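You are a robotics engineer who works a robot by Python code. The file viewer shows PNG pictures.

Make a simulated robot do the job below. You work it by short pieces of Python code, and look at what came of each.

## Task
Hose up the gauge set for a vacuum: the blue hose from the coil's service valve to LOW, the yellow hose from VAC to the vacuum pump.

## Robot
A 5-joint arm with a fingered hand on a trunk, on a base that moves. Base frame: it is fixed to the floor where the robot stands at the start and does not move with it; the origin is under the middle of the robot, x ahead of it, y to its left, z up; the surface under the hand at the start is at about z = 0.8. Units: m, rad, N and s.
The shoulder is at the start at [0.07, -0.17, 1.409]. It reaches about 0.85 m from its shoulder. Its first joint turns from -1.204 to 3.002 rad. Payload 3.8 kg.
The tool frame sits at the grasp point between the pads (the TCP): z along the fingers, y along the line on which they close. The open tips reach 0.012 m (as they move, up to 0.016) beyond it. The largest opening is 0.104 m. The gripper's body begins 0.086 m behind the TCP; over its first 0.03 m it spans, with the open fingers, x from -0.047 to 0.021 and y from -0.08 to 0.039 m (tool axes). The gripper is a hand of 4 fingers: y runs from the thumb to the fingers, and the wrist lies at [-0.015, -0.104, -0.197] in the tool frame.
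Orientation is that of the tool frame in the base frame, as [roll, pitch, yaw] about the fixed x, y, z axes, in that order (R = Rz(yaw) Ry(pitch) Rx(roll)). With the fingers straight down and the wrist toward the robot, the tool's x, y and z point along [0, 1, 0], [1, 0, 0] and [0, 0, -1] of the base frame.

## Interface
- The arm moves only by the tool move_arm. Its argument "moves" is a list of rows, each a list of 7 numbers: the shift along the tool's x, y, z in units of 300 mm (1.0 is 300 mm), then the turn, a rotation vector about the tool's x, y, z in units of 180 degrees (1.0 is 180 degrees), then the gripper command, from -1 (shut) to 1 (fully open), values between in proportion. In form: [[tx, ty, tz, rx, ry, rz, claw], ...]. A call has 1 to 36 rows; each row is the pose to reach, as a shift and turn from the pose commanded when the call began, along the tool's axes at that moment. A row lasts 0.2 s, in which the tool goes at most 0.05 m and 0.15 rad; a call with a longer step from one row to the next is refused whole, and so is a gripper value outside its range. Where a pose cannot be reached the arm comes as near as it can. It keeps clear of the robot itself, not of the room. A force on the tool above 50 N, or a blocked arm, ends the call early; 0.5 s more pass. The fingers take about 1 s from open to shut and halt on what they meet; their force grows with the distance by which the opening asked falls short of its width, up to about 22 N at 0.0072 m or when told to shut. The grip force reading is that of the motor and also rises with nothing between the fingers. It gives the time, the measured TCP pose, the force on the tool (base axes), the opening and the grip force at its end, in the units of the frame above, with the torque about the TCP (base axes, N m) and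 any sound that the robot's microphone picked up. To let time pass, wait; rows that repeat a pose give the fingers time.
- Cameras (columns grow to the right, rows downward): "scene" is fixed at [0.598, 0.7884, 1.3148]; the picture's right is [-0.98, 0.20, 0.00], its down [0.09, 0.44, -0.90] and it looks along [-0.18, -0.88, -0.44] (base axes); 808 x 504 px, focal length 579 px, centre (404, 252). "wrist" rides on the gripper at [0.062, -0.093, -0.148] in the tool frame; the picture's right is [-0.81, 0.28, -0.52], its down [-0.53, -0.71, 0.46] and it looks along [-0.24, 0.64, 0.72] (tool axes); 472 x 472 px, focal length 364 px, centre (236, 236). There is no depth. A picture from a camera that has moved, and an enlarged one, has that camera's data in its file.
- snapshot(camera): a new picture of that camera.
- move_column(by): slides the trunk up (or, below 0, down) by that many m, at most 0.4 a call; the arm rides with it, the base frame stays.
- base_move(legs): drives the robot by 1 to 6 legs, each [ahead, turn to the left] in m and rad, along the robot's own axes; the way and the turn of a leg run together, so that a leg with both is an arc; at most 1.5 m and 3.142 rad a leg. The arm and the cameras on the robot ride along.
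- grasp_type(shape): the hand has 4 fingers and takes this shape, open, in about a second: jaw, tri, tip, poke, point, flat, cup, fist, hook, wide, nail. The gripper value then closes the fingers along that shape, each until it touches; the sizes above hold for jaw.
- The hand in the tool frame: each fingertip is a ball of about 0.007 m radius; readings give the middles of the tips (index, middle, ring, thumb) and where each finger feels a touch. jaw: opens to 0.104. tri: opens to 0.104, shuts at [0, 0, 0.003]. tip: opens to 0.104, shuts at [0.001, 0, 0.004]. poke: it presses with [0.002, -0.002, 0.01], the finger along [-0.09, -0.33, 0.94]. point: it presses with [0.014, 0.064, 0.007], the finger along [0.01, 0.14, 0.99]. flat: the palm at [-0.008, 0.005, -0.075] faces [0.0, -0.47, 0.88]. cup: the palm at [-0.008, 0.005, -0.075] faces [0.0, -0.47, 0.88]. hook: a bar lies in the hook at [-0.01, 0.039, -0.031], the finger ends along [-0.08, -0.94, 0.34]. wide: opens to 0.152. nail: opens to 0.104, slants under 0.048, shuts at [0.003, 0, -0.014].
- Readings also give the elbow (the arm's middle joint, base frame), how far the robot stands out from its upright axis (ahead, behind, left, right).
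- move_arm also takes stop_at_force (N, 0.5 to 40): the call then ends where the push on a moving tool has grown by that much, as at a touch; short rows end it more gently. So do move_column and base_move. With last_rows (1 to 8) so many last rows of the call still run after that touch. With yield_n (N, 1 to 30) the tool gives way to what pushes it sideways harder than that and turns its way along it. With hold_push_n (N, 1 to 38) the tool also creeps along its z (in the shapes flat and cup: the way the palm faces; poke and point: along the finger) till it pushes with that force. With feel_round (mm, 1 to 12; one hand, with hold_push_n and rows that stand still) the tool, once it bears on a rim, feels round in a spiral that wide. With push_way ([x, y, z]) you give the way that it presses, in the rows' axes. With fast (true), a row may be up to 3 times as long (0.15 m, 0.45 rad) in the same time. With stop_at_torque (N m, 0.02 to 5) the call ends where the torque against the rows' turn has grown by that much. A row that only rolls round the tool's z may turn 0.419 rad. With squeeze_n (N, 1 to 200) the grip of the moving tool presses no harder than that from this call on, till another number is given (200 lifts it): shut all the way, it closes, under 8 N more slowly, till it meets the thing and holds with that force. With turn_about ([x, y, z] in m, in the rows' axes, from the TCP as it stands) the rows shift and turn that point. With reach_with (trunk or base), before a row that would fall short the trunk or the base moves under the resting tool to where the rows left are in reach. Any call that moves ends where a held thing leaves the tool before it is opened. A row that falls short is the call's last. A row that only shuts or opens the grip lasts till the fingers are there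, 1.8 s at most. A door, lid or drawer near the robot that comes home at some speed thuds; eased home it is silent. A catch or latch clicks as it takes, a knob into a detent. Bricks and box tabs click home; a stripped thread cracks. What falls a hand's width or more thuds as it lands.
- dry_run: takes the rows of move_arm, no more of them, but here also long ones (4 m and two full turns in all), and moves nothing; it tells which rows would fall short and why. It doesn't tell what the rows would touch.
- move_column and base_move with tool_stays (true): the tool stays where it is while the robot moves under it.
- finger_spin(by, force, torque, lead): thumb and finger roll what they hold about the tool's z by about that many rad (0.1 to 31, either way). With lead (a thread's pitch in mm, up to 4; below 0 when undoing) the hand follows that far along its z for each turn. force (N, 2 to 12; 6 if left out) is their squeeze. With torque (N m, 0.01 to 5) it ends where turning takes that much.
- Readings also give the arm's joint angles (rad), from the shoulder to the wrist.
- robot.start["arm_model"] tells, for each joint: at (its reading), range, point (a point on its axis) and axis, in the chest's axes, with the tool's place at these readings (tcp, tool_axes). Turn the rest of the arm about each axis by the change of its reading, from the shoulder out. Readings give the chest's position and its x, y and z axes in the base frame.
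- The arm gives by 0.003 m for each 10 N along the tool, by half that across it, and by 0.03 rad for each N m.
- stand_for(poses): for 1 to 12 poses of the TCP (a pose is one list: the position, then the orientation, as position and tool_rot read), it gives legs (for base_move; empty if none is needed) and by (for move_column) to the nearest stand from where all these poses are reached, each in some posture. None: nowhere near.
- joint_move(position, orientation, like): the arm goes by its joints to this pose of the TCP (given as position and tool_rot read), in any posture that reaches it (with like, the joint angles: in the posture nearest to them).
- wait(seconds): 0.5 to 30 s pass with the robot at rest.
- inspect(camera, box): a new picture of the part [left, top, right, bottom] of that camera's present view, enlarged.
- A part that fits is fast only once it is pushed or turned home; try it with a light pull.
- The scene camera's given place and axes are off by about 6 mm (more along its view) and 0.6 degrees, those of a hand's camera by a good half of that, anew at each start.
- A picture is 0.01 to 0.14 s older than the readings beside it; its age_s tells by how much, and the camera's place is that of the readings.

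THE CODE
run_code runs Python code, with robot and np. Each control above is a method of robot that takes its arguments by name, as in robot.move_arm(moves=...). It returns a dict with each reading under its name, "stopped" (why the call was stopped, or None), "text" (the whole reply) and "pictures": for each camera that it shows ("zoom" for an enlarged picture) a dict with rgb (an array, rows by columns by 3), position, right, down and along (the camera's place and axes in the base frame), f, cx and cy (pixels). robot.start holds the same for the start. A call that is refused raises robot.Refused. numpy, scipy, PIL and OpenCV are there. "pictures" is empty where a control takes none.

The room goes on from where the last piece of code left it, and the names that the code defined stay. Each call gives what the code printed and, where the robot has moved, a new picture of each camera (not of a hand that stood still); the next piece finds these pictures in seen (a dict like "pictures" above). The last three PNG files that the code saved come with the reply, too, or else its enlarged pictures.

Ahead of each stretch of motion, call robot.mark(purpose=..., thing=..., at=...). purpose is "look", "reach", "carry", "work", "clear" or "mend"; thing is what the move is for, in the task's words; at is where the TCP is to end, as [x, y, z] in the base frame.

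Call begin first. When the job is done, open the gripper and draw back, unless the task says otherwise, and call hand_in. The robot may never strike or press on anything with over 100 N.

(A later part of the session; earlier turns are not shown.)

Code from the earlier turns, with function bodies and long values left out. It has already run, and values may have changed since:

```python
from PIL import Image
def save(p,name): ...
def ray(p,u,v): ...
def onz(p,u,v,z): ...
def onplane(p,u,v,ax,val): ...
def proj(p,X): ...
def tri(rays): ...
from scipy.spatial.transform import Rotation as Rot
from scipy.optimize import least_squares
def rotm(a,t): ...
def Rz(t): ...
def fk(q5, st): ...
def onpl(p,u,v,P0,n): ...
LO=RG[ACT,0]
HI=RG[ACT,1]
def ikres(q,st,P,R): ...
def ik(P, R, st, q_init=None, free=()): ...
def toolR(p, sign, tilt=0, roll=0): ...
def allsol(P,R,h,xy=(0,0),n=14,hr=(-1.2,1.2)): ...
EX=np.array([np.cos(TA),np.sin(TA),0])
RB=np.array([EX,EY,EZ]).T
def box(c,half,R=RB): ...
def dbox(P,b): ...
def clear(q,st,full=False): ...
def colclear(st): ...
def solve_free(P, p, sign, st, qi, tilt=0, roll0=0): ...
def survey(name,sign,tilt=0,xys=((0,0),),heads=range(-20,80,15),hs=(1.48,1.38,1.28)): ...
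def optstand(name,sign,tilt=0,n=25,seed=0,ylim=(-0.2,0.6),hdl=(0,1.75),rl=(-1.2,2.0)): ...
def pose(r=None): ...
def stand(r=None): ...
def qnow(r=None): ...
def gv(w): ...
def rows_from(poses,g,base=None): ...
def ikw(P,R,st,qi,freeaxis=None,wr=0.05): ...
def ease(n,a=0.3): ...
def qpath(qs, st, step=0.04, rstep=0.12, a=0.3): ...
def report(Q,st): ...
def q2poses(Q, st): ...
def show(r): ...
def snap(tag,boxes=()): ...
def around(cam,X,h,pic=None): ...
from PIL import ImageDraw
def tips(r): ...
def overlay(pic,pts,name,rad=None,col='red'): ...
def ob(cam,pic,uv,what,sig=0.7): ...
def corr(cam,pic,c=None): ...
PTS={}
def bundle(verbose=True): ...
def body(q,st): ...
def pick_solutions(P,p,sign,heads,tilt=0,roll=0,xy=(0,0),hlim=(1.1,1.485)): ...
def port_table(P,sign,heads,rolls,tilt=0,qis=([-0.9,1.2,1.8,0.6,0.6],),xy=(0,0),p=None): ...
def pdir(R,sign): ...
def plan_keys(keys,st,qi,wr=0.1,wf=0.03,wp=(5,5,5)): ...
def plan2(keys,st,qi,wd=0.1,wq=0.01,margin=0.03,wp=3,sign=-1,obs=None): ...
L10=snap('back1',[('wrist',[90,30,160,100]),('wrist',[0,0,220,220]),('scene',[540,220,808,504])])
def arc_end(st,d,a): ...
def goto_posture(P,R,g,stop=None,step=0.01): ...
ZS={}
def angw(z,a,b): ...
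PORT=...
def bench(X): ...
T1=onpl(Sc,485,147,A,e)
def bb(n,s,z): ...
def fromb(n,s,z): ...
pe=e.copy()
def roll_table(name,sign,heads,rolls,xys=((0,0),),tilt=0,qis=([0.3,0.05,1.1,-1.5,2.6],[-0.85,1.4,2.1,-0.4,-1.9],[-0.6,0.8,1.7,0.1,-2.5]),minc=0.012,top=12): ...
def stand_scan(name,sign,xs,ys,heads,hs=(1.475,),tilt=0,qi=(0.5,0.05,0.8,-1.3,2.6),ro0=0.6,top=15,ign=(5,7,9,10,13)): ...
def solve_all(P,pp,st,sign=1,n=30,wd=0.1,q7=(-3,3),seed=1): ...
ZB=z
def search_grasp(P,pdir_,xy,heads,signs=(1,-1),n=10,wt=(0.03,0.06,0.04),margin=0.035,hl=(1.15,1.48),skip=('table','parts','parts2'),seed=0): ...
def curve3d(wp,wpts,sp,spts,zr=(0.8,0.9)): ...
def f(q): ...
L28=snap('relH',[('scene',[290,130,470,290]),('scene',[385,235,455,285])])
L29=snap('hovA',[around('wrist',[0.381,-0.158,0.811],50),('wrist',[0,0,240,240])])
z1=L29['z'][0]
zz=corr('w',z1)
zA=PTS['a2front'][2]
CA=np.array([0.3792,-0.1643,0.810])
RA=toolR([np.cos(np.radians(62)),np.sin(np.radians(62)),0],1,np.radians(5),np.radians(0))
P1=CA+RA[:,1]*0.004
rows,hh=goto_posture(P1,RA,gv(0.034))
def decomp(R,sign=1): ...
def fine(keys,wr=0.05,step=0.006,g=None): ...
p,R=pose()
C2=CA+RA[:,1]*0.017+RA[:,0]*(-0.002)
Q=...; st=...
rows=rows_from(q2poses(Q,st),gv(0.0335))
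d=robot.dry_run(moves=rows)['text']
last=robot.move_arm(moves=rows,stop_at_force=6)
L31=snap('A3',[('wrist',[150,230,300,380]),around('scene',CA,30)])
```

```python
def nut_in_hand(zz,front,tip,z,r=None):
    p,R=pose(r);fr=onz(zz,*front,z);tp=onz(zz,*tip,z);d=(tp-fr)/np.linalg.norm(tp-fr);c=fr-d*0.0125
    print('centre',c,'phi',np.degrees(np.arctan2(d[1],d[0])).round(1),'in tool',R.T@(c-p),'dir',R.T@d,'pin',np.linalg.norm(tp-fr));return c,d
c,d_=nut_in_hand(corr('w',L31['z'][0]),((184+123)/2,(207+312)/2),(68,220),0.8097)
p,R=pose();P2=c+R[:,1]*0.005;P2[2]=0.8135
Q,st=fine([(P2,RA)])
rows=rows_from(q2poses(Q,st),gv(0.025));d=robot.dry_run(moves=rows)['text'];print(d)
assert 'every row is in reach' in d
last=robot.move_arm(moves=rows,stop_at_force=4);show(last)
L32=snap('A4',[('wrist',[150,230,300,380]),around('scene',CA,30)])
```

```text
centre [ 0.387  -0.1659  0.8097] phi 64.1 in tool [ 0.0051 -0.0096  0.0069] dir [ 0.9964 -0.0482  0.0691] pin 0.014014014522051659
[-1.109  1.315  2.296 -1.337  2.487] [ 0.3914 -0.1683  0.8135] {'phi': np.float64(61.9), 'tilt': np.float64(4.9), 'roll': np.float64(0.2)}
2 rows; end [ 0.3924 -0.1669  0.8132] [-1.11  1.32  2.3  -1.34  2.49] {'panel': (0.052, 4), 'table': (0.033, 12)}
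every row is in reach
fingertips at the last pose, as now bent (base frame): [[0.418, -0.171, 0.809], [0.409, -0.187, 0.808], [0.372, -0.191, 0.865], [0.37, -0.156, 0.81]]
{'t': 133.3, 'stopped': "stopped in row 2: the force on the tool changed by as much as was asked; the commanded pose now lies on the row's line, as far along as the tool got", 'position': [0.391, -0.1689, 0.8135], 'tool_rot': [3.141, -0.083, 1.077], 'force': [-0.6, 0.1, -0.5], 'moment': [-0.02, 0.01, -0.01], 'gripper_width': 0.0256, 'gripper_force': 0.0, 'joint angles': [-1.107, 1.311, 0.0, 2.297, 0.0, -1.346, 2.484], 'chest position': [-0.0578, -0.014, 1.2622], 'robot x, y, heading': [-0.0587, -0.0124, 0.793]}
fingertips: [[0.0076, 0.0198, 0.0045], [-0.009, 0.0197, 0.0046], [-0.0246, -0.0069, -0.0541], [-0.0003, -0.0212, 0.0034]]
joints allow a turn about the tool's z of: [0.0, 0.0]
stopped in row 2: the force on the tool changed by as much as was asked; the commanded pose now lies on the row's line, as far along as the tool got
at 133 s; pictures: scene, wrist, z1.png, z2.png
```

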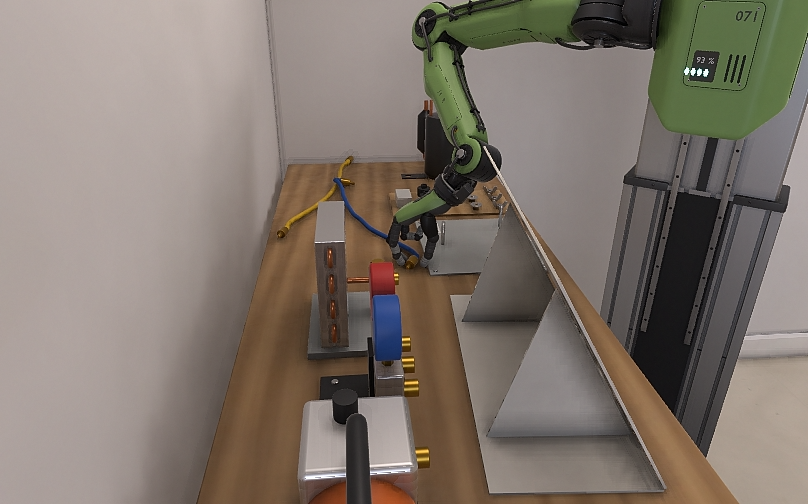

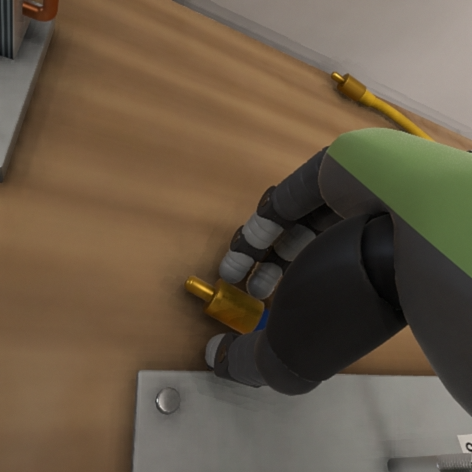

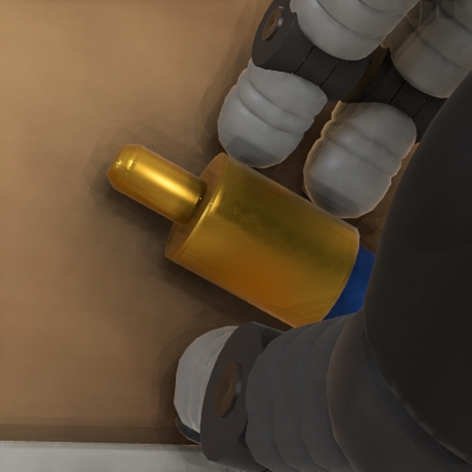

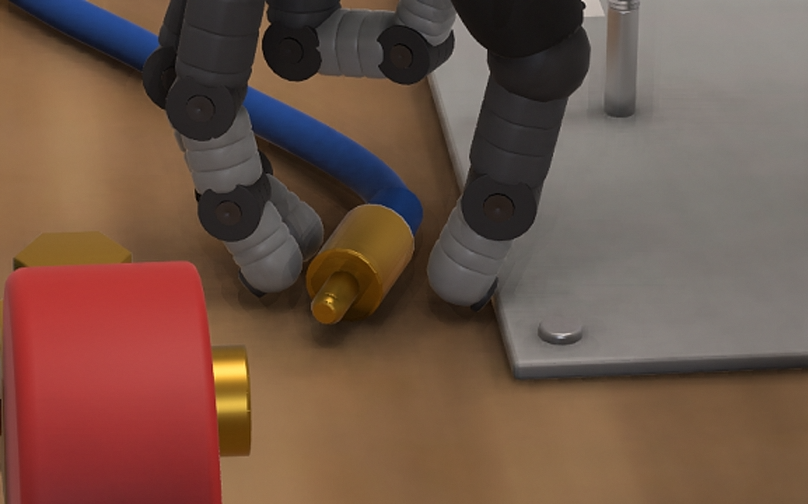

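```python
c,d_=nut_in_hand(corr('w',L32['z'][0]),((223+168)/2,(153+258)/2),(117,165),0.8097)
last=robot.move_column(by=-0.004,stop_at_force=2.5);show(last)
last=robot.move_arm(moves=[[0,0,0,0,0,0,-1],[0,0,0,0,0,0,-1]]);show(last)
L33=snap('A5',[('wrist',[150,230,300,380]),around('scene',CA,30)])
```

```text
centre [ 0.3939 -0.1672  0.8097] phi 62.3 in tool [0.0025 0.0017 0.004 ] dir [ 0.9965 -0.01    0.0829] pin 0.013645771831961794
{'t': 134.2, 'stopped': 'the force on the tool changed by as much as was asked; the commanded pose is now the measured one', 'position': [0.3933, -0.1687, 0.8126], 'tool_rot': [3.14, -0.083, 1.077], 'force': [1.2, 0.1, 0.3], 'moment': [-0.05, -0.01, 0.04], 'gripper_width': 0.0235, 'gripper_force': 0.1, 'joint angles': [-1.108, 1.316, 0.0, 2.293, 0.0, -1.34, 2.489], 'chest position': [-0.0577, -0.0141, 1.262], 'robot x, y, heading': [-0.0587, -0.0124, 0.793]}
fingertips: [[0.008, 0.0191, 0.0043], [-0.0085, 0.0188, 0.0045], [-0.0246, -0.0069, -0.0541], [-0.0001, -0.0207, 0.0032]]
touch: [-, [-0.0125, 0.017, 0.0119], -, -]
stopped: the force on the tool changed by as much as was asked; the commanded pose is now the measured one
{'t': 135.3, 'stopped': None, 'position': [0.393, -0.1688, 0.8121], 'tool_rot': [3.141, -0.082, 1.079], 'force': [-0.8, -0.2, -0.3], 'moment': [0.01, 0.01, -0.02], 'gripper_width': 0.0133, 'gripper_force': 22.3, 'joint angles': [-1.108, 1.316, 0.0, 2.293, 0.0, -1.34, 2.487], 'chest position': [-0.0576, -0.0141, 1.2597], 'robot x, y, heading': [-0.0587, -0.0124, 0.793]}
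mean force: [0.45, -0.08, 1.11]
fingertips: [[0.0093, 0.0132, 0.004], [-0.0086, 0.0133, 0.0026], [-0.0247, -0.0068, -0.058], [0.0002, -0.0144, 0.0026]]
touch: [[0.0085, 0.0091, 0.0043], [-0.0085, 0.0091, 0.0018], -, [-0.0009, -0.0085, 0.003]]
joints allow a turn about the tool's z of: [0.0, 0.0]
at 135 s; pictures: scene, wrist, z1.png, z2.png
```

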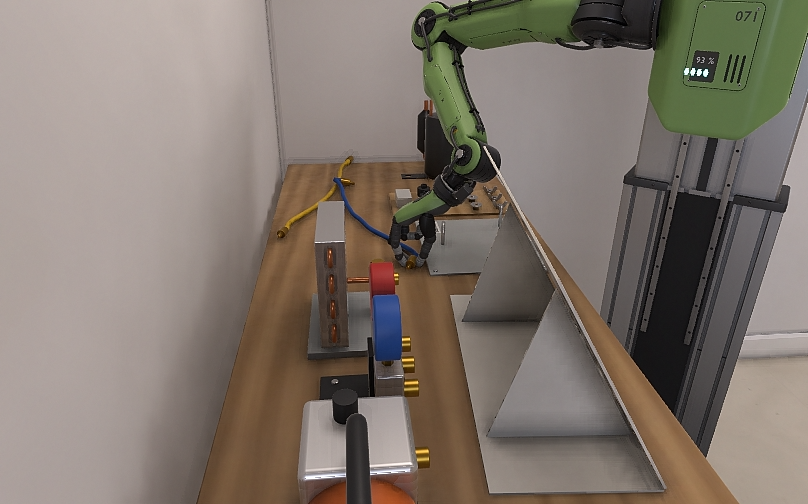

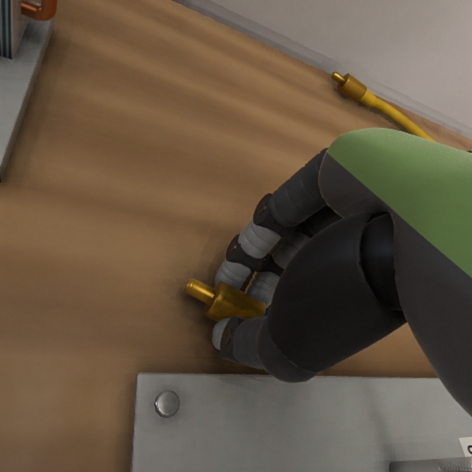

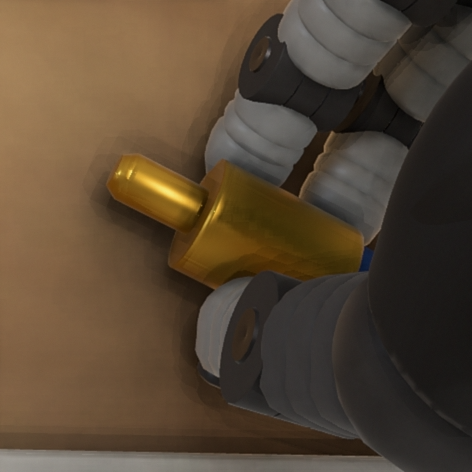

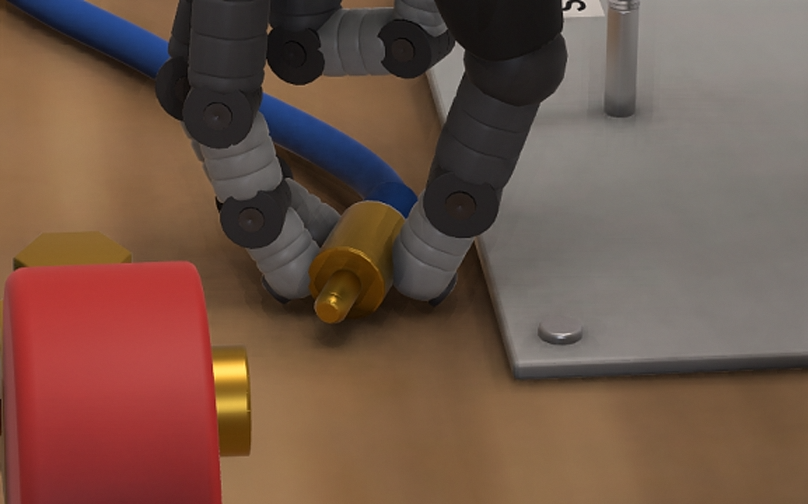

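```python
robot.mark(purpose='carry',thing='blue hose',at=[float(v) for v in PORT['LOW']-EX*0.035])
last=robot.move_column(by=float(1.476-stand()[3]));show(last)
L34=snap('A6',[('wrist',[150,230,300,380]),around('scene',last['position'],34)])
def dirv(phi,el=0): return np.array([np.cos(np.radians(phi))*np.cos(np.radians(el)),np.sin(np.radians(phi))*np.cos(np.radians(el)),np.sin(np.radians(el))])
st=stand()
keys=[(fromb(0.405,-0.05,0.99),dirv(58,8)),(fromb(0.395,0.05,0.96),dirv(52,8)),(fromb(0.39,0.17,0.94),dirv(40,8)),(fromb(0.40,0.26,0.905),dirv(15,6)),(fromb(0.408,0.314,0.873),dirv(-5.8,5))]
qs=plan2(keys,st,qnow(),wd=0.05,wq=0.002,margin=0.022,sign=1,wp=1.5,obs=('panel','gauge','coil','valve','gus1','gus2','pump'))
```

```text
{'t': 138.3, 'stopped': None, 'position': [0.3946, -0.1683, 1.0291], 'tool_rot': [3.141, -0.082, 1.079], 'force': [0.1, 0.0, -1.1], 'moment': [-0.02, 0.01, 0.0], 'gripper_width': 0.0122, 'gripper_force': 22.6, 'joint angles': [-1.107, 1.312, 0.0, 2.29, 0.0, -1.339, 2.484], 'chest position': [-0.0565, -0.0143, 1.4778], 'robot x, y, heading': [-0.0587, -0.0124, 0.793]}
fingertips: [[0.008, 0.0126, 0.0042], [-0.0093, 0.0146, 0.0031], [-0.0245, -0.005, -0.0648], [0.0002, -0.0144, 0.0026]]
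touch: [[0.008, 0.0091, 0.0038], [-0.0094, 0.0094, 0.0022], -, [0.0006, -0.0089, 0.0034]]
[-0.65  0.74  2.19 -1.42  1.88] [ 0.3979 -0.0907  0.99  ] p [0.52 0.84 0.14] z [-0.01  0.17 -0.99] {}
[-0.31  0.4   2.02 -1.56  1.64] [0.398  0.0098 0.96  ] p [0.61 0.78 0.14] z [-0.13  0.27 -0.95] {'panel': (0.03, 2)}
[-0.01  0.17  1.74 -1.61  1.69] [0.4052 0.1297 0.94  ] p [0.76 0.64 0.14] z [-0.21  0.44 -0.87] {'panel': (0.024, 2), 'gauge': (0.056, 9)}
[ 0.23  0.05  1.34 -1.51  2.08] [0.4245 0.2182 0.905 ] p [0.96 0.27 0.08] z [-0.1   0.58 -0.81] {'panel': (0.022, 2), 'gauge': (0.026, 7)}
[ 0.49 -0.01  0.84 -1.37  2.46] [0.4381 0.2712 0.8734] p [ 1.   -0.09 -0.03] z [ 0.03  0.58 -0.82] {'panel': (0.022, 19), 'gauge': (0.031, 5)}
at 140 s; pictures: scene, wrist, z1.png, z2.png
```

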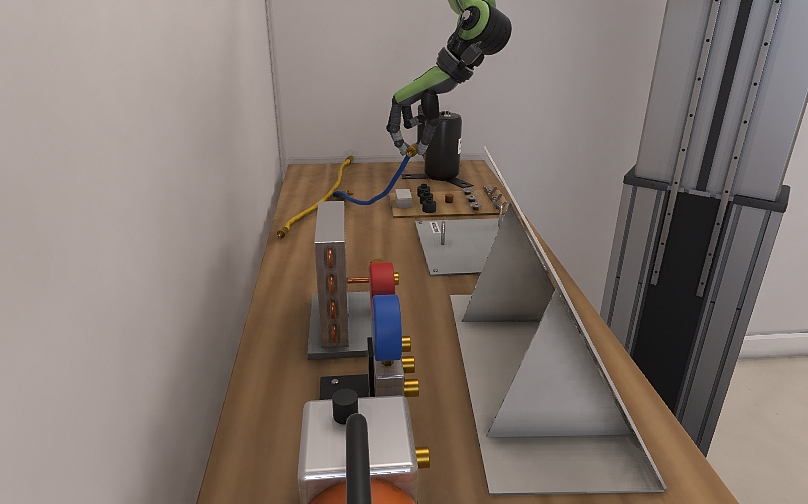

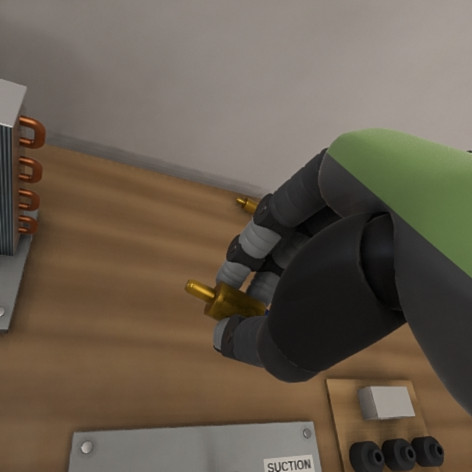

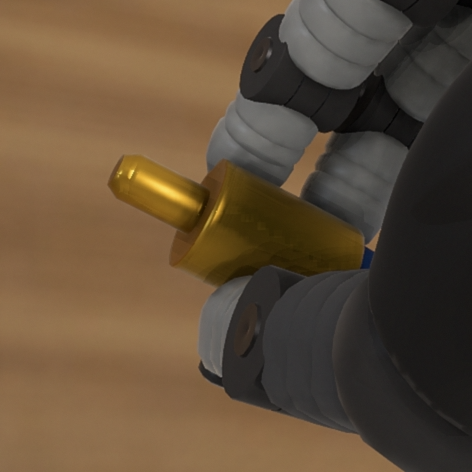

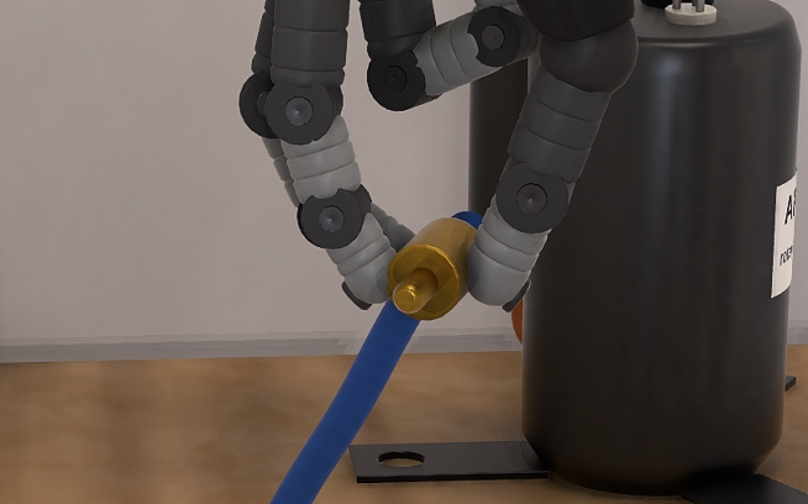

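```python
keys=[(fromb(0.408,-0.05,0.995),dirv(58,5)),(fromb(0.402,0.05,0.965),dirv(52,4)),(fromb(0.395,0.16,0.945),dirv(42,2))]
qs=plan2(keys,st,qnow(),wd=0.05,wq=0.002,margin=0.035,sign=1,wp=1.5,obs=('panel','gauge','coil','valve','gus1','gus2','pump'))
Q=qpath(qs,st,step=0.02,rstep=0.07);report(Q,st)
rows=rows_from(q2poses(Q,st),-1);d=robot.dry_run(moves=rows)['text'];print(d)
assert 'every row is in reach' in d and min(clear(q,st) for q in Q)>0.025
last=robot.move_arm(moves=rows);show(last)
L35=snap('A7',[('wrist',[150,230,300,380]),('wrist',[0,100,240,340]),('scene',[300,20,560,300])])
```

```text
[-0.6   0.72  2.19 -1.51  1.82] [ 0.4009 -0.091   0.995 ] p [0.53 0.84 0.09] z [-0.02  0.12 -0.99] {}
[-0.25  0.4   1.99 -1.66  1.59] [0.405  0.0091 0.965 ] p [0.61 0.79 0.07] z [-0.16  0.21 -0.96] {'panel': (0.042, 2)}
[ 0.05  0.19  1.7  -1.73  1.63] [0.4091 0.1193 0.945 ] p [0.74 0.67 0.04] z [-0.27  0.35 -0.9 ] {'panel': (0.04, 2), 'gauge': (0.059, 9)}
20 rows; end [0.4091 0.1193 0.945 ] [ 0.05  0.19  1.7  -1.73  1.63] {'panel': (0.04, 2), 'gauge': (0.059, 9)}
every row is in reach
fingertips at the last pose, as now bent (base frame): [[0.42, 0.118, 0.936], [0.408, 0.106, 0.936], [0.403, 0.083, 1.005], [0.398, 0.13, 0.949]]
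{'t': 144.1, 'stopped': None, 'position': [0.4084, 0.1186, 0.945], 'tool_rot': [-2.682, -0.034, 0.731], 'force': [0.4, 0.2, -0.4], 'moment': [0.0, -0.01, 0.01], 'gripper_width': 0.0126, 'gripper_force': 21.8, 'joint angles': [0.047, 0.188, 0.0, 1.703, 0.0, -1.728, 1.63], 'chest position': [-0.0582, -0.0146, 1.4787], 'robot x, y, heading': [-0.0587, -0.0124, 0.793]}
fingertips: [[0.0072, 0.013, 0.0041], [-0.0083, 0.0122, 0.0033], [-0.0255, -0.0044, -0.0659], [0.0002, -0.0144, 0.0026]]
touch: [[0.0086, 0.0087, 0.003], [-0.0078, 0.009, 0.002], -, [-0.0001, -0.0093, 0.0031]]
joints allow a turn about the tool's z of: [0.175, -0.175]
at 144 s; pictures: scene, wrist, z1.png, z2.png, z3.png
```

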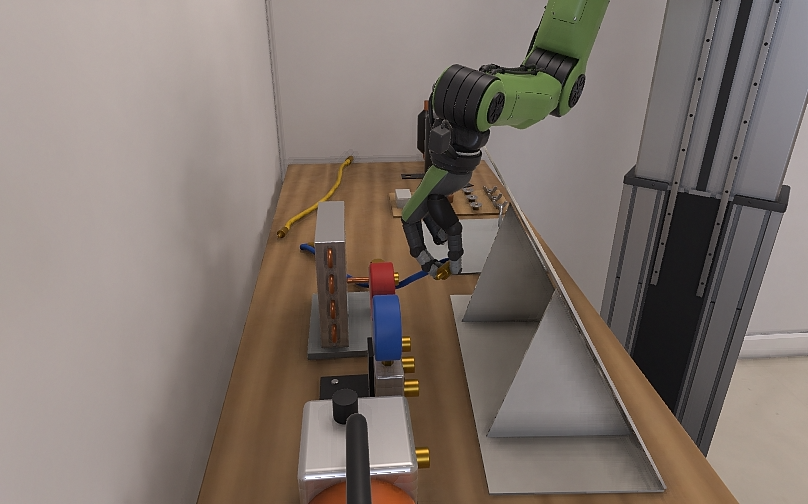

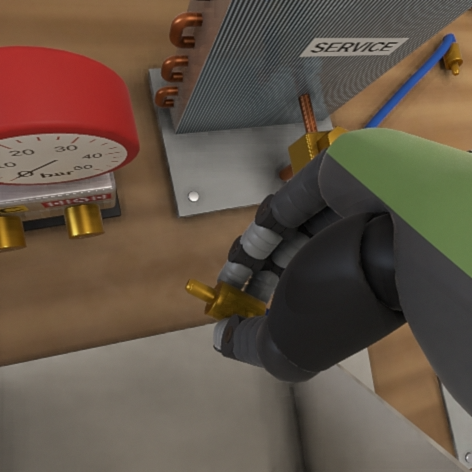

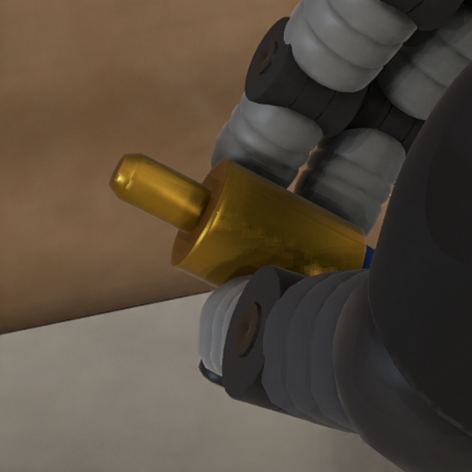

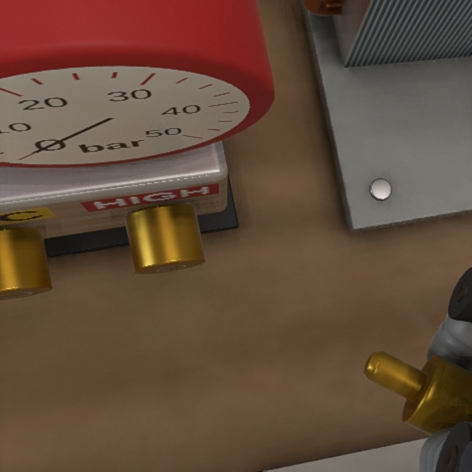

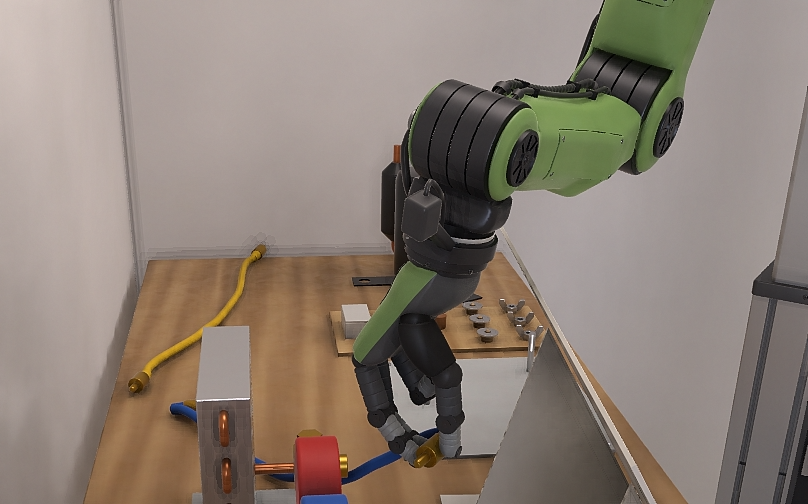

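```python
zH=robot.inspect(camera='wrist',box=[0,165,120,285])['pictures']['zoom'];save(zH,'z1.png')
im=Image.fromarray(L35['z'][2]['rgb'].astype(np.uint8));d=ImageDraw.Draw(im);zs2=corr('s',L35['z'][2])
for X,r in zip(*body(qnow(),stand())):
    u,v=proj(zs2,X);rr=r*zs2['f']/((X-zs2['position'])@zs2['along']);d.ellipse([u-rr,v-rr,u+rr,v+rr],outline='red')
im.save('z2.png')
print(fk(qnow(),stand())[2][3],T1,T1+pe*0.418)
```

```text
[0.3867 0.1081 1.1682] [ 0.3074 -0.0341  1.0641] [0.3791 0.3777 1.0641]
at 144 s; pictures: z1.png, z2.png
```

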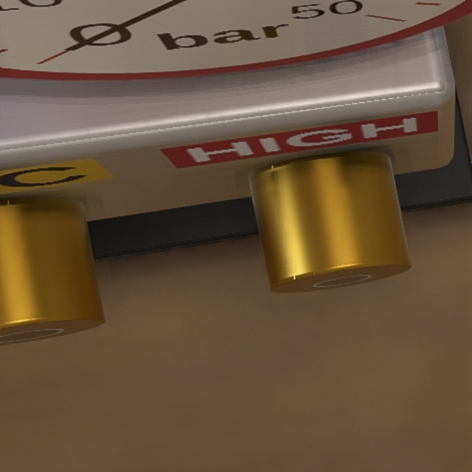

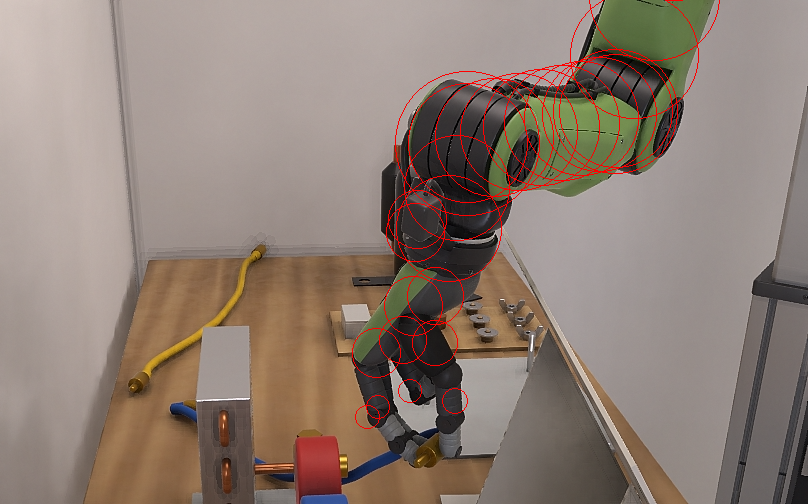

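```python
ob('w',zH,(342,281),'HIGH',0.5);ob('s',ZS['g'],(467.5,133.5),'HIGH',0.4)
ob('w',zH,(31,337),'VAC',0.6);ob('s',ZS['g'],(491,260.5),'VAC',0.4)
ob('w',L35['z'][1],(380,189),'screw3',0.7);ob('w',L10['z'][1],(176,74),'screw3',0.7)
r=bundle(False)
for k in ('SV','HIGH','VAC'): print(k,PTS[k],bench(PTS[k]))
zg=corr('s',ZS['g']);Lw=onz(zg,517.5,403,(PTS['HIGH'][2]+PTS['VAC'][2])/2);print('LOW',Lw,bench(Lw),2*PTS['VAC']-PTS['HIGH'])
PORT['LOW']=Lw;PORT['VAC']=PTS['VAC'].copy();PORT['HIGH']=PTS['HIGH'].copy();PORT['SV']=PTS['SV'].copy()
bl=bench(Lw)
keys=[(fromb(0.40,0.24,0.915),dirv(20,0)),(fromb(0.406,bl[1]-0.004,bl[2]+0.004),dirv(-4,-1))]
st=stand();qs=plan2(keys,st,qnow(),wd=0.1,wq=0.002,margin=0.015,sign=1,wp=1.5,obs=('panel','gauge','coil','valve','gus1','gus2','pump'))
Q=qpath(qs,st,step=0.014,rstep=0.06);report(Q,st)
rows=rows_from(q2poses(Q,st),-1);d=robot.dry_run(moves=rows)['text'];print(d)
```

```text
cal {'w': array([-0.0025,  0.0001,  0.0099,  0.0005,  0.0044,  0.0092]), 's': array([-0.0022,  0.001 ,  0.0021,  0.0008, -0.0016,  0.0008])} rms 0.63
SV [0.4511 0.0007 0.8701] [0.4487 0.0462 0.8701]
HIGH [0.4689 0.1753 0.8697] [0.4488 0.2217 0.8697]
VAC [0.4731 0.2185 0.8693] [0.4486 0.2651 0.8693]
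LOW [0.4776 0.2627 0.8695] [0.4486 0.3096 0.8695] [0.4773 0.2617 0.8689]
[ 0.25  0.08  1.35 -1.63  1.99] [0.4222 0.1984 0.915 ] p [0.94 0.34 0.  ] z [-0.18  0.5  -0.85] {'panel': (0.033, 2), 'gauge': (0.02, 7)}
[ 0.44 -0.    0.91 -1.38  2.43] [0.4348 0.263  0.8735] p [ 1.   -0.07 -0.02] z [ 0.03  0.59 -0.81] {'panel': (0.018, 19), 'gauge': (0.034, 5)}
18 rows; end [0.4348 0.263  0.8735] [ 0.44 -0.    0.91 -1.38  2.43] {'panel': (0.018, 19), 'gauge': (0.02, 7)}
every row is in reach
fingertips at the last pose, as now bent (base frame): [[0.441, 0.256, 0.862], [0.426, 0.256, 0.863], [0.408, 0.231, 0.93], [0.435, 0.277, 0.879]]
at 144 s; pictures: scene, wrist
```

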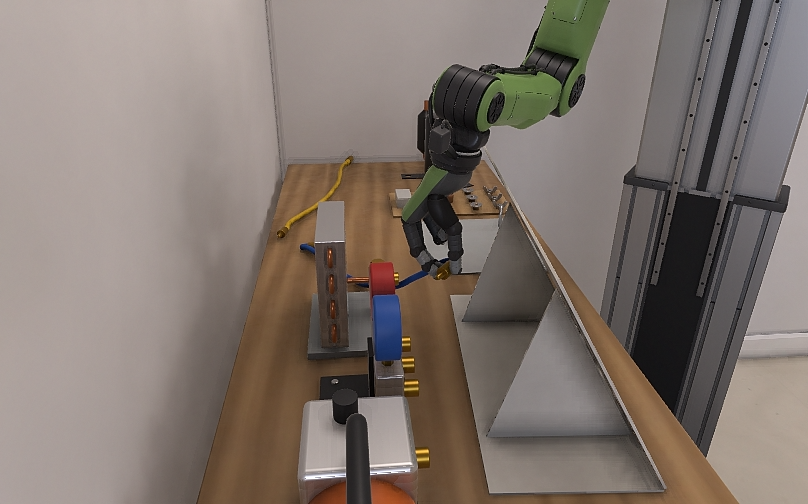

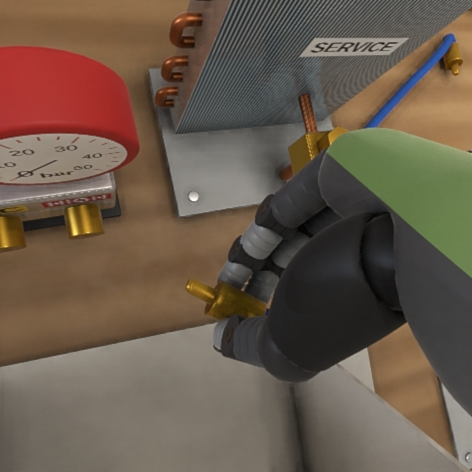

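```python
last=robot.move_arm(moves=rows);show(last)
Xm=PORT['LOW']-EX*0.012
L36=snap('preLOW',[('wrist',[110,200,270,360]),around('scene',Xm,32),('scene',[330,60,600,300])])
```

```text
{'t': 148.9, 'stopped': None, 'position': [0.4349, 0.2648, 0.8719], 'tool_rot': [-2.514, 0.017, -0.07], 'force': [0.4, -0.2, -0.8], 'moment': [-0.04, -0.03, 0.09], 'gripper_width': 0.0113, 'gripper_force': 21.6, 'joint angles': [0.445, -0.003, 0.0, 0.906, 0.0, -1.375, 2.435], 'chest position': [-0.0581, -0.0145, 1.4787], 'robot x, y, heading': [-0.0587, -0.0124, 0.793]}
fingertips: [[0.0104, 0.0123, 0.0038], [-0.0079, 0.0143, 0.0031], [-0.0255, -0.0044, -0.0659], [-0.0007, -0.0144, 0.0035]]
touch: [[0.0088, 0.0079, 0.0037], [-0.0092, 0.0105, 0.0026], -, [-0.0007, -0.0085, 0.0039]]
joints allow a turn about the tool's z of: [0.0, 0.0]
at 149 s; pictures: scene, wrist, z1.png, z2.png, z3.png
```

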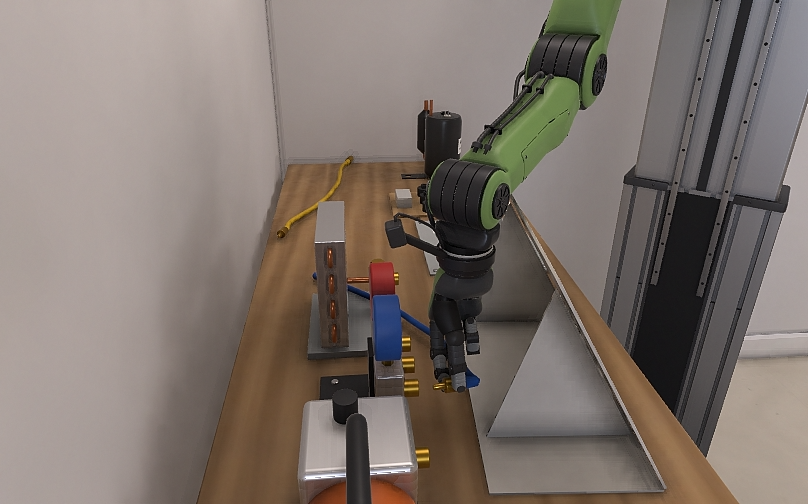

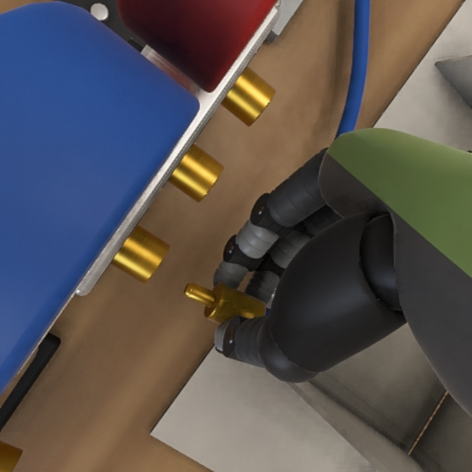

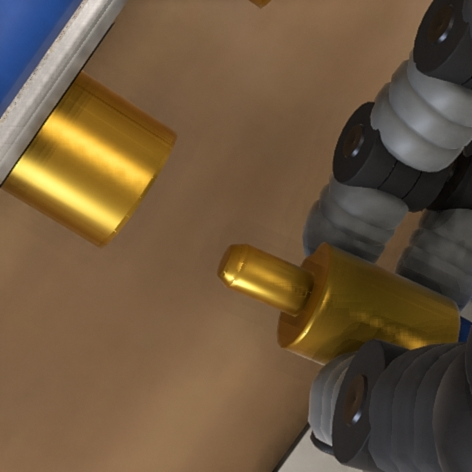

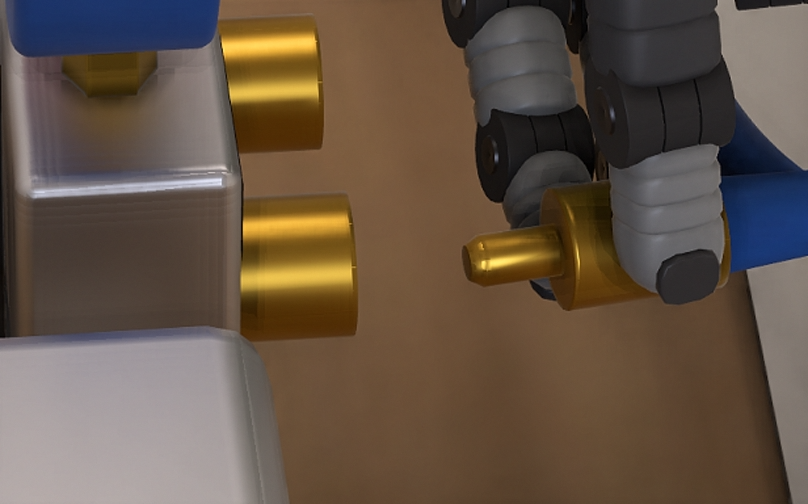

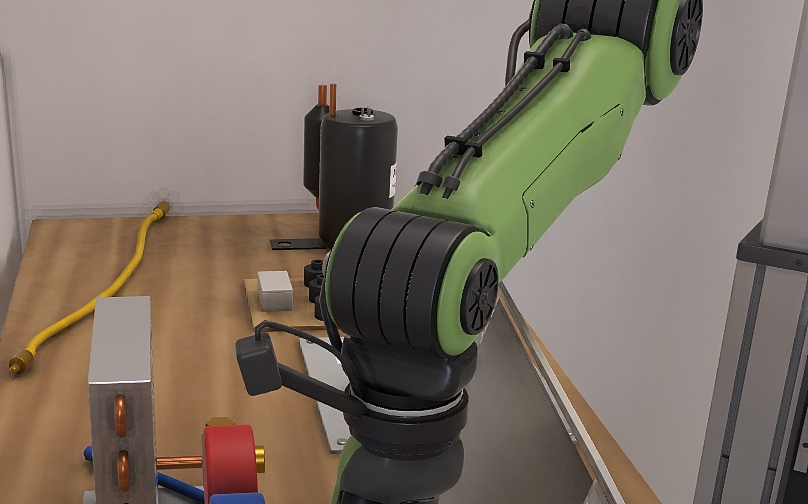

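```python
def measure(L,wt,st_,wf,sf,port,iw=0,is_=1):
    w=corr('w',L['z'][iw]);s=corr('s',L['z'][is_])
    T,e1=tri([ray(w,*wt),ray(s,*st_)]);Fr,e2=tri([ray(w,*wf),ray(s,*sf)])
    d=(T-Fr)/np.linalg.norm(T-Fr);p,R=pose(L['r'])
    print('tip-port (n,s,z) mm',(bench(T-port)*1e3).round(1),'miss',np.round(np.array([e1[0],e2[0]])*1e3,1),'pin len',round(np.linalg.norm(T-Fr)*1e3,1),'dir',bench(d).round(3),'| in tool tip',R.T@(T-p),'dir',(R.T@d).round(3))
    return R.T@(T-p),R.T@d
ob('w',L36['z'][0],(140.5,191.5),'LOW',0.4);ob('s',L36['z'][1],(351,264.5),'LOW',0.4)
ob('w',L36['w'],(209,188),'VAC',1.0);ob('w',L36['w'],(262,108.5),'HIGH',1.0)
r=bundle(False)
for k in ('SV','HIGH','VAC','LOW'): print(k,PTS[k],bench(PTS[k]))
PL,e=tri([ray(corr('w',L36['z'][0]),140.5,191.5),ray(corr('s',L36['z'][1]),351,264.5)]);print(PL,e)
tipT,dirT=measure(L36,(223,261),(468,263),(302,294),(559.5,248),PL)
# port axis from its two silhouettes
def plane(pic,a,b): n=np.cross(ray(pic,*a)[1],ray(pic,*b)[1]);return n/np.linalg.norm(n)
w=corr('w',L36['z'][0]);s=corr('s',L36['z'][1])
n1=plane(w,(177,137),(84,73))+plane(w,(104,246),(3,187));n2=plane(s,(347,194),(243,198))+plane(s,(355,335),(243,341));ax=np.cross(n1,n2);ax/=np.linalg.norm(ax);print('port axis',bench(ax*np.sign(ax@EX)))
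n1=plane(w,(326,243),(452,297))+plane(w,(280,345),(315,363));n2=plane(s,(549,186),(610,181))+plane(s,(572,310),(655,296));ax=np.cross(n1,n2);ax/=np.linalg.norm(ax);print('nut axis',bench(ax*np.sign(ax@EX)))
```

```text
cal {'w': array([-0.0036,  0.    ,  0.0073,  0.0009,  0.0066,  0.0085]), 's': array([-0.0022,  0.0001,  0.0005, -0.    , -0.0009,  0.0008])} rms 0.73
SV [0.4505 0.0016 0.8705] [0.448  0.0471 0.8705]
HIGH [0.469  0.1765 0.8713] [0.4488 0.223  0.8713]
VAC [0.4733 0.2204 0.8703] [0.4486 0.267  0.8703]
LOW [0.4772 0.2645 0.8709] [0.448  0.3113 0.8709]
[0.4774 0.2644 0.8708] [0.0002769132920307696, 0.0002769132920306321]
tip-port (n,s,z) mm [-17.    2.3   0.7] miss [0.1 0. ] pin len 14.2 dir [0.988 0.152 0.009] | in tool tip [ 0.0255 -0.0045  0.0031] dir [ 0.992 -0.114  0.05 ]
port axis [ 0.9998 -0.0072  0.0185]
nut axis [0.9936 0.111  0.0199]
at 149 s; pictures: none, as the robot has not moved
```

```python
def plug_q(tipT,dirT,target,axis,st,qi,wd=0.3):
    off=pose()[0]-fk(qnow(),st)[0];dR=pose()[1]@fk(qnow(),st)[1].T
    def f(q):
        p,r,_=fk(q,st);r=dR@r;return np.r_[5*(p+off+r@tipT-target),wd*(r@dirT-axis),1e-4*(q-qi)]
    r=least_squares(f,np.clip(qi,LO+0.013,HI-0.013),bounds=(LO+0.012,HI-0.012));return r.x,np.linalg.norm(r.fun[:6])
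def rel_poses(Q,st):
    # model poses as changes from the present model pose, put on the measured pose
    pm,rm=pose();pf,rf,_=fk(qnow(),st)
    return [(pm+fk(q,st)[0]-pf,(rm@rf.T)@fk(q,st)[1]) for q in Q]
def plug_move(tipT,dirT,port,depths,axis=None,step=0.005,rstep=0.04,g=-1,a=0.3,direct=False):
    axis=EX if axis is None else axis;st=stand();qs=[qnow()]
    for dd in depths:
        q,e=plug_q(tipT,dirT,port+EX*dd,axis,st,qs[-1]);qs.append(q);print(dd,q.round(3),round(e,4),clear(q,st,True))
    Q=np.array(qs[1:]) if direct else qpath(qs,st,step=step,rstep=rstep,a=a)
    rows=rows_from(rel_poses(Q,st),g);d=robot.dry_run(moves=rows)['text'].split('\n')[0];print(len(rows),d)
    return rows,'every row is in reach' in d,min(clear(q,st) for q in Q)
R=pose()[1];dirT=R.T@(RB@np.array([0.991,0.13,0.013]));dirT/=np.linalg.norm(dirT)
rows,ok,cl=plug_move(tipT,dirT,PL,[-0.003]);print(cl)
assert ok and cl>0.008
robot.mark(purpose='work',thing='blue hose',at=[float(v) for v in PL-EX*0.013])
last=robot.move_arm(moves=rows,stop_at_force=4);show(last)
L37=snap('preLOW2',[('wrist',[130,210,270,350]),around('scene',PL,26)])
```

```text
-0.003 [ 0.512  0.004  0.796 -1.364  2.563] 0.0 {'panel': (0.026, 19), 'gauge': (0.025, 5), 'pump': (0.055, 12)}
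5 every row is in reach
0.018317302505079083
{'t': 150.3, 'stopped': None, 'position': [0.4488, 0.2626, 0.8738], 'tool_rot': [-2.543, 0.026, -0.198], 'force': [0.6, 0.0, -0.2], 'moment': [-0.08, 0.0, 0.04], 'gripper_width': 0.0112, 'gripper_force': 22.5, 'joint angles': [0.499, 0.003, 0.0, 0.82, 0.0, -1.372, 2.56], 'chest position': [-0.0582, -0.0146, 1.4787], 'robot x, y, heading': [-0.0587, -0.0124, 0.793]}
fingertips: [[0.0104, 0.0123, 0.0038], [-0.0079, 0.0143, 0.0031], [-0.0255, -0.0044, -0.0659], [-0.0019, -0.0145, 0.004]]
touch: [[0.0081, 0.008, 0.0035], [-0.0099, 0.0099, 0.0021], -, [-0.0013, -0.009, 0.0038]]
joints allow a turn about the tool's z of: [0.0, 0.0]
at 150 s; pictures: scene, wrist, z1.png, z2.png
```

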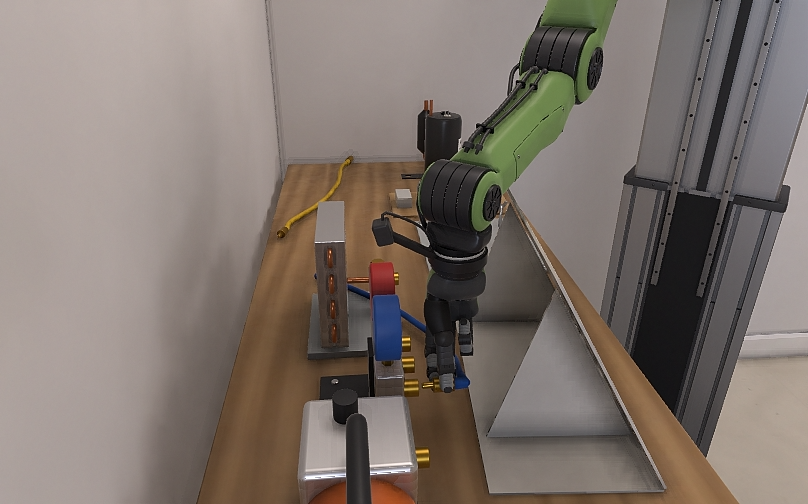

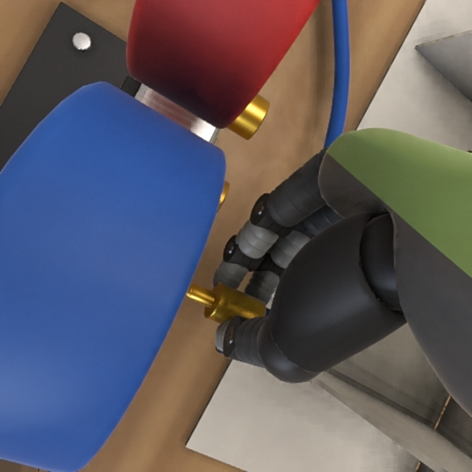

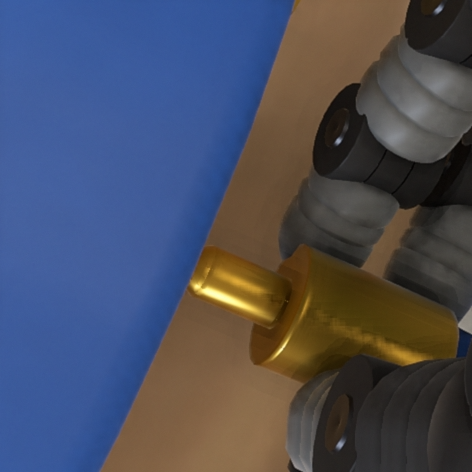

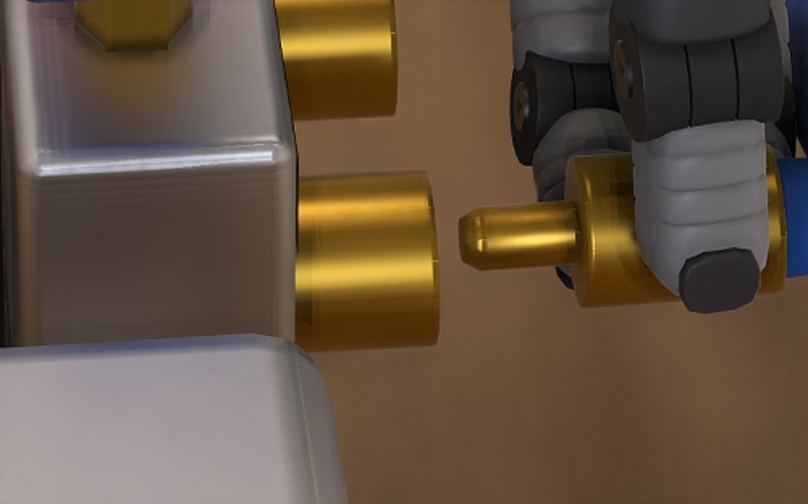

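```python
tipT,dirT=measure(L37,(196,268),(461,240),((302+252)/2,(244+359)/2),((573+585)/2,(157+306)/2),PL)
print(proj(corr('s',L37['z'][1]),PL))
print(fk(qnow(),stand())[0]-pose()[0])
```

```text
tip-port (n,s,z) mm [-3.4 -1.4  1.2] miss [0.2 1. ] pin len 13.7 dir [0.999 0.029 0.039] | in tool tip [ 0.0245 -0.0041  0.0042] dir [ 0.99  -0.14   0.017]
[433.101  257.2245]
[-0.0028  0.0005 -0.0003]
at 150 s; pictures: none, as the robot has not moved
```

```python
R=pose()[1];dirT=R.T@(RB@np.array([0.999,0.02,0.025]));dirT/=np.linalg.norm(dirT)
rows,ok,cl=plug_move(tipT,dirT,PL,[-0.003,-0.002,-0.0005,0.001,0.003,0.005],direct=True);print(cl)
assert ok and cl>0.008
last=robot.move_arm(moves=rows,stop_at_force=3);show(last)
print('tip now',(bench(pose()[0]+pose()[1]@tipT-PL)*1e3).round(1))
L38=snap('inLOW',[('wrist',[130,210,270,350]),around('scene',PL,26)])
```

```text
-0.003 [ 0.549  0.001  0.735 -1.376  2.581] 0.0 {'panel': (0.031, 19), 'gauge': (0.024, 5), 'pump': (0.054, 12)}
-0.002 [ 0.553  0.002  0.727 -1.373  2.581] 0.0 {'panel': (0.031, 19), 'gauge': (0.023, 5), 'pump': (0.053, 12)}
-0.0005 [ 0.56   0.003  0.715 -1.37   2.58 ] 0.0 {'panel': (0.032, 19), 'gauge': (0.022, 5), 'pump': (0.052, 12)}
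0.001 [ 0.567  0.005  0.703 -1.366  2.579] 0.0 {'panel': (0.034, 19), 'gauge': (0.02, 5), 'pump': (0.05, 12)}
0.003 [ 0.577  0.007  0.686 -1.36   2.578] 0.0 {'panel': (0.035, 19), 'gauge': (0.018, 5), 'pump': (0.049, 12)}
0.005 [ 0.586  0.009  0.669 -1.355  2.577] 0.0 {'panel': (0.037, 19), 'gauge': (0.016, 5), 'pump': (0.047, 12)}
6 every row is in reach
0.01620972979700667
{'t': 151.9, 'stopped': None, 'position': [0.4544, 0.2657, 0.8737], 'tool_rot': [-2.585, 0.048, -0.222], 'force': [-1.4, -0.7, 0.0], 'moment': [-0.04, -0.03, 0.03], 'gripper_width': 0.0112, 'gripper_force': 22.4, 'joint angles': [0.588, 0.007, 0.0, 0.665, 0.0, -1.354, 2.58], 'chest position': [-0.0585, -0.0147, 1.4787], 'robot x, y, heading': [-0.0587, -0.0124, 0.793]}
fingertips: [[0.0104, 0.0123, 0.0038], [-0.0079, 0.0143, 0.0031], [-0.0255, -0.0044, -0.0659], [-0.0019, -0.0145, 0.004]]
touch: [[0.01, 0.0075, 0.0023], [-0.0087, 0.0106, 0.0036], -, [-0.0007, -0.0092, 0.003]]
joints allow a turn about the tool's z of: [0.0, 0.0]
tip now [1.9 1.6 0.3]
at 152 s; pictures: scene, wrist, z1.png, z2.png
```

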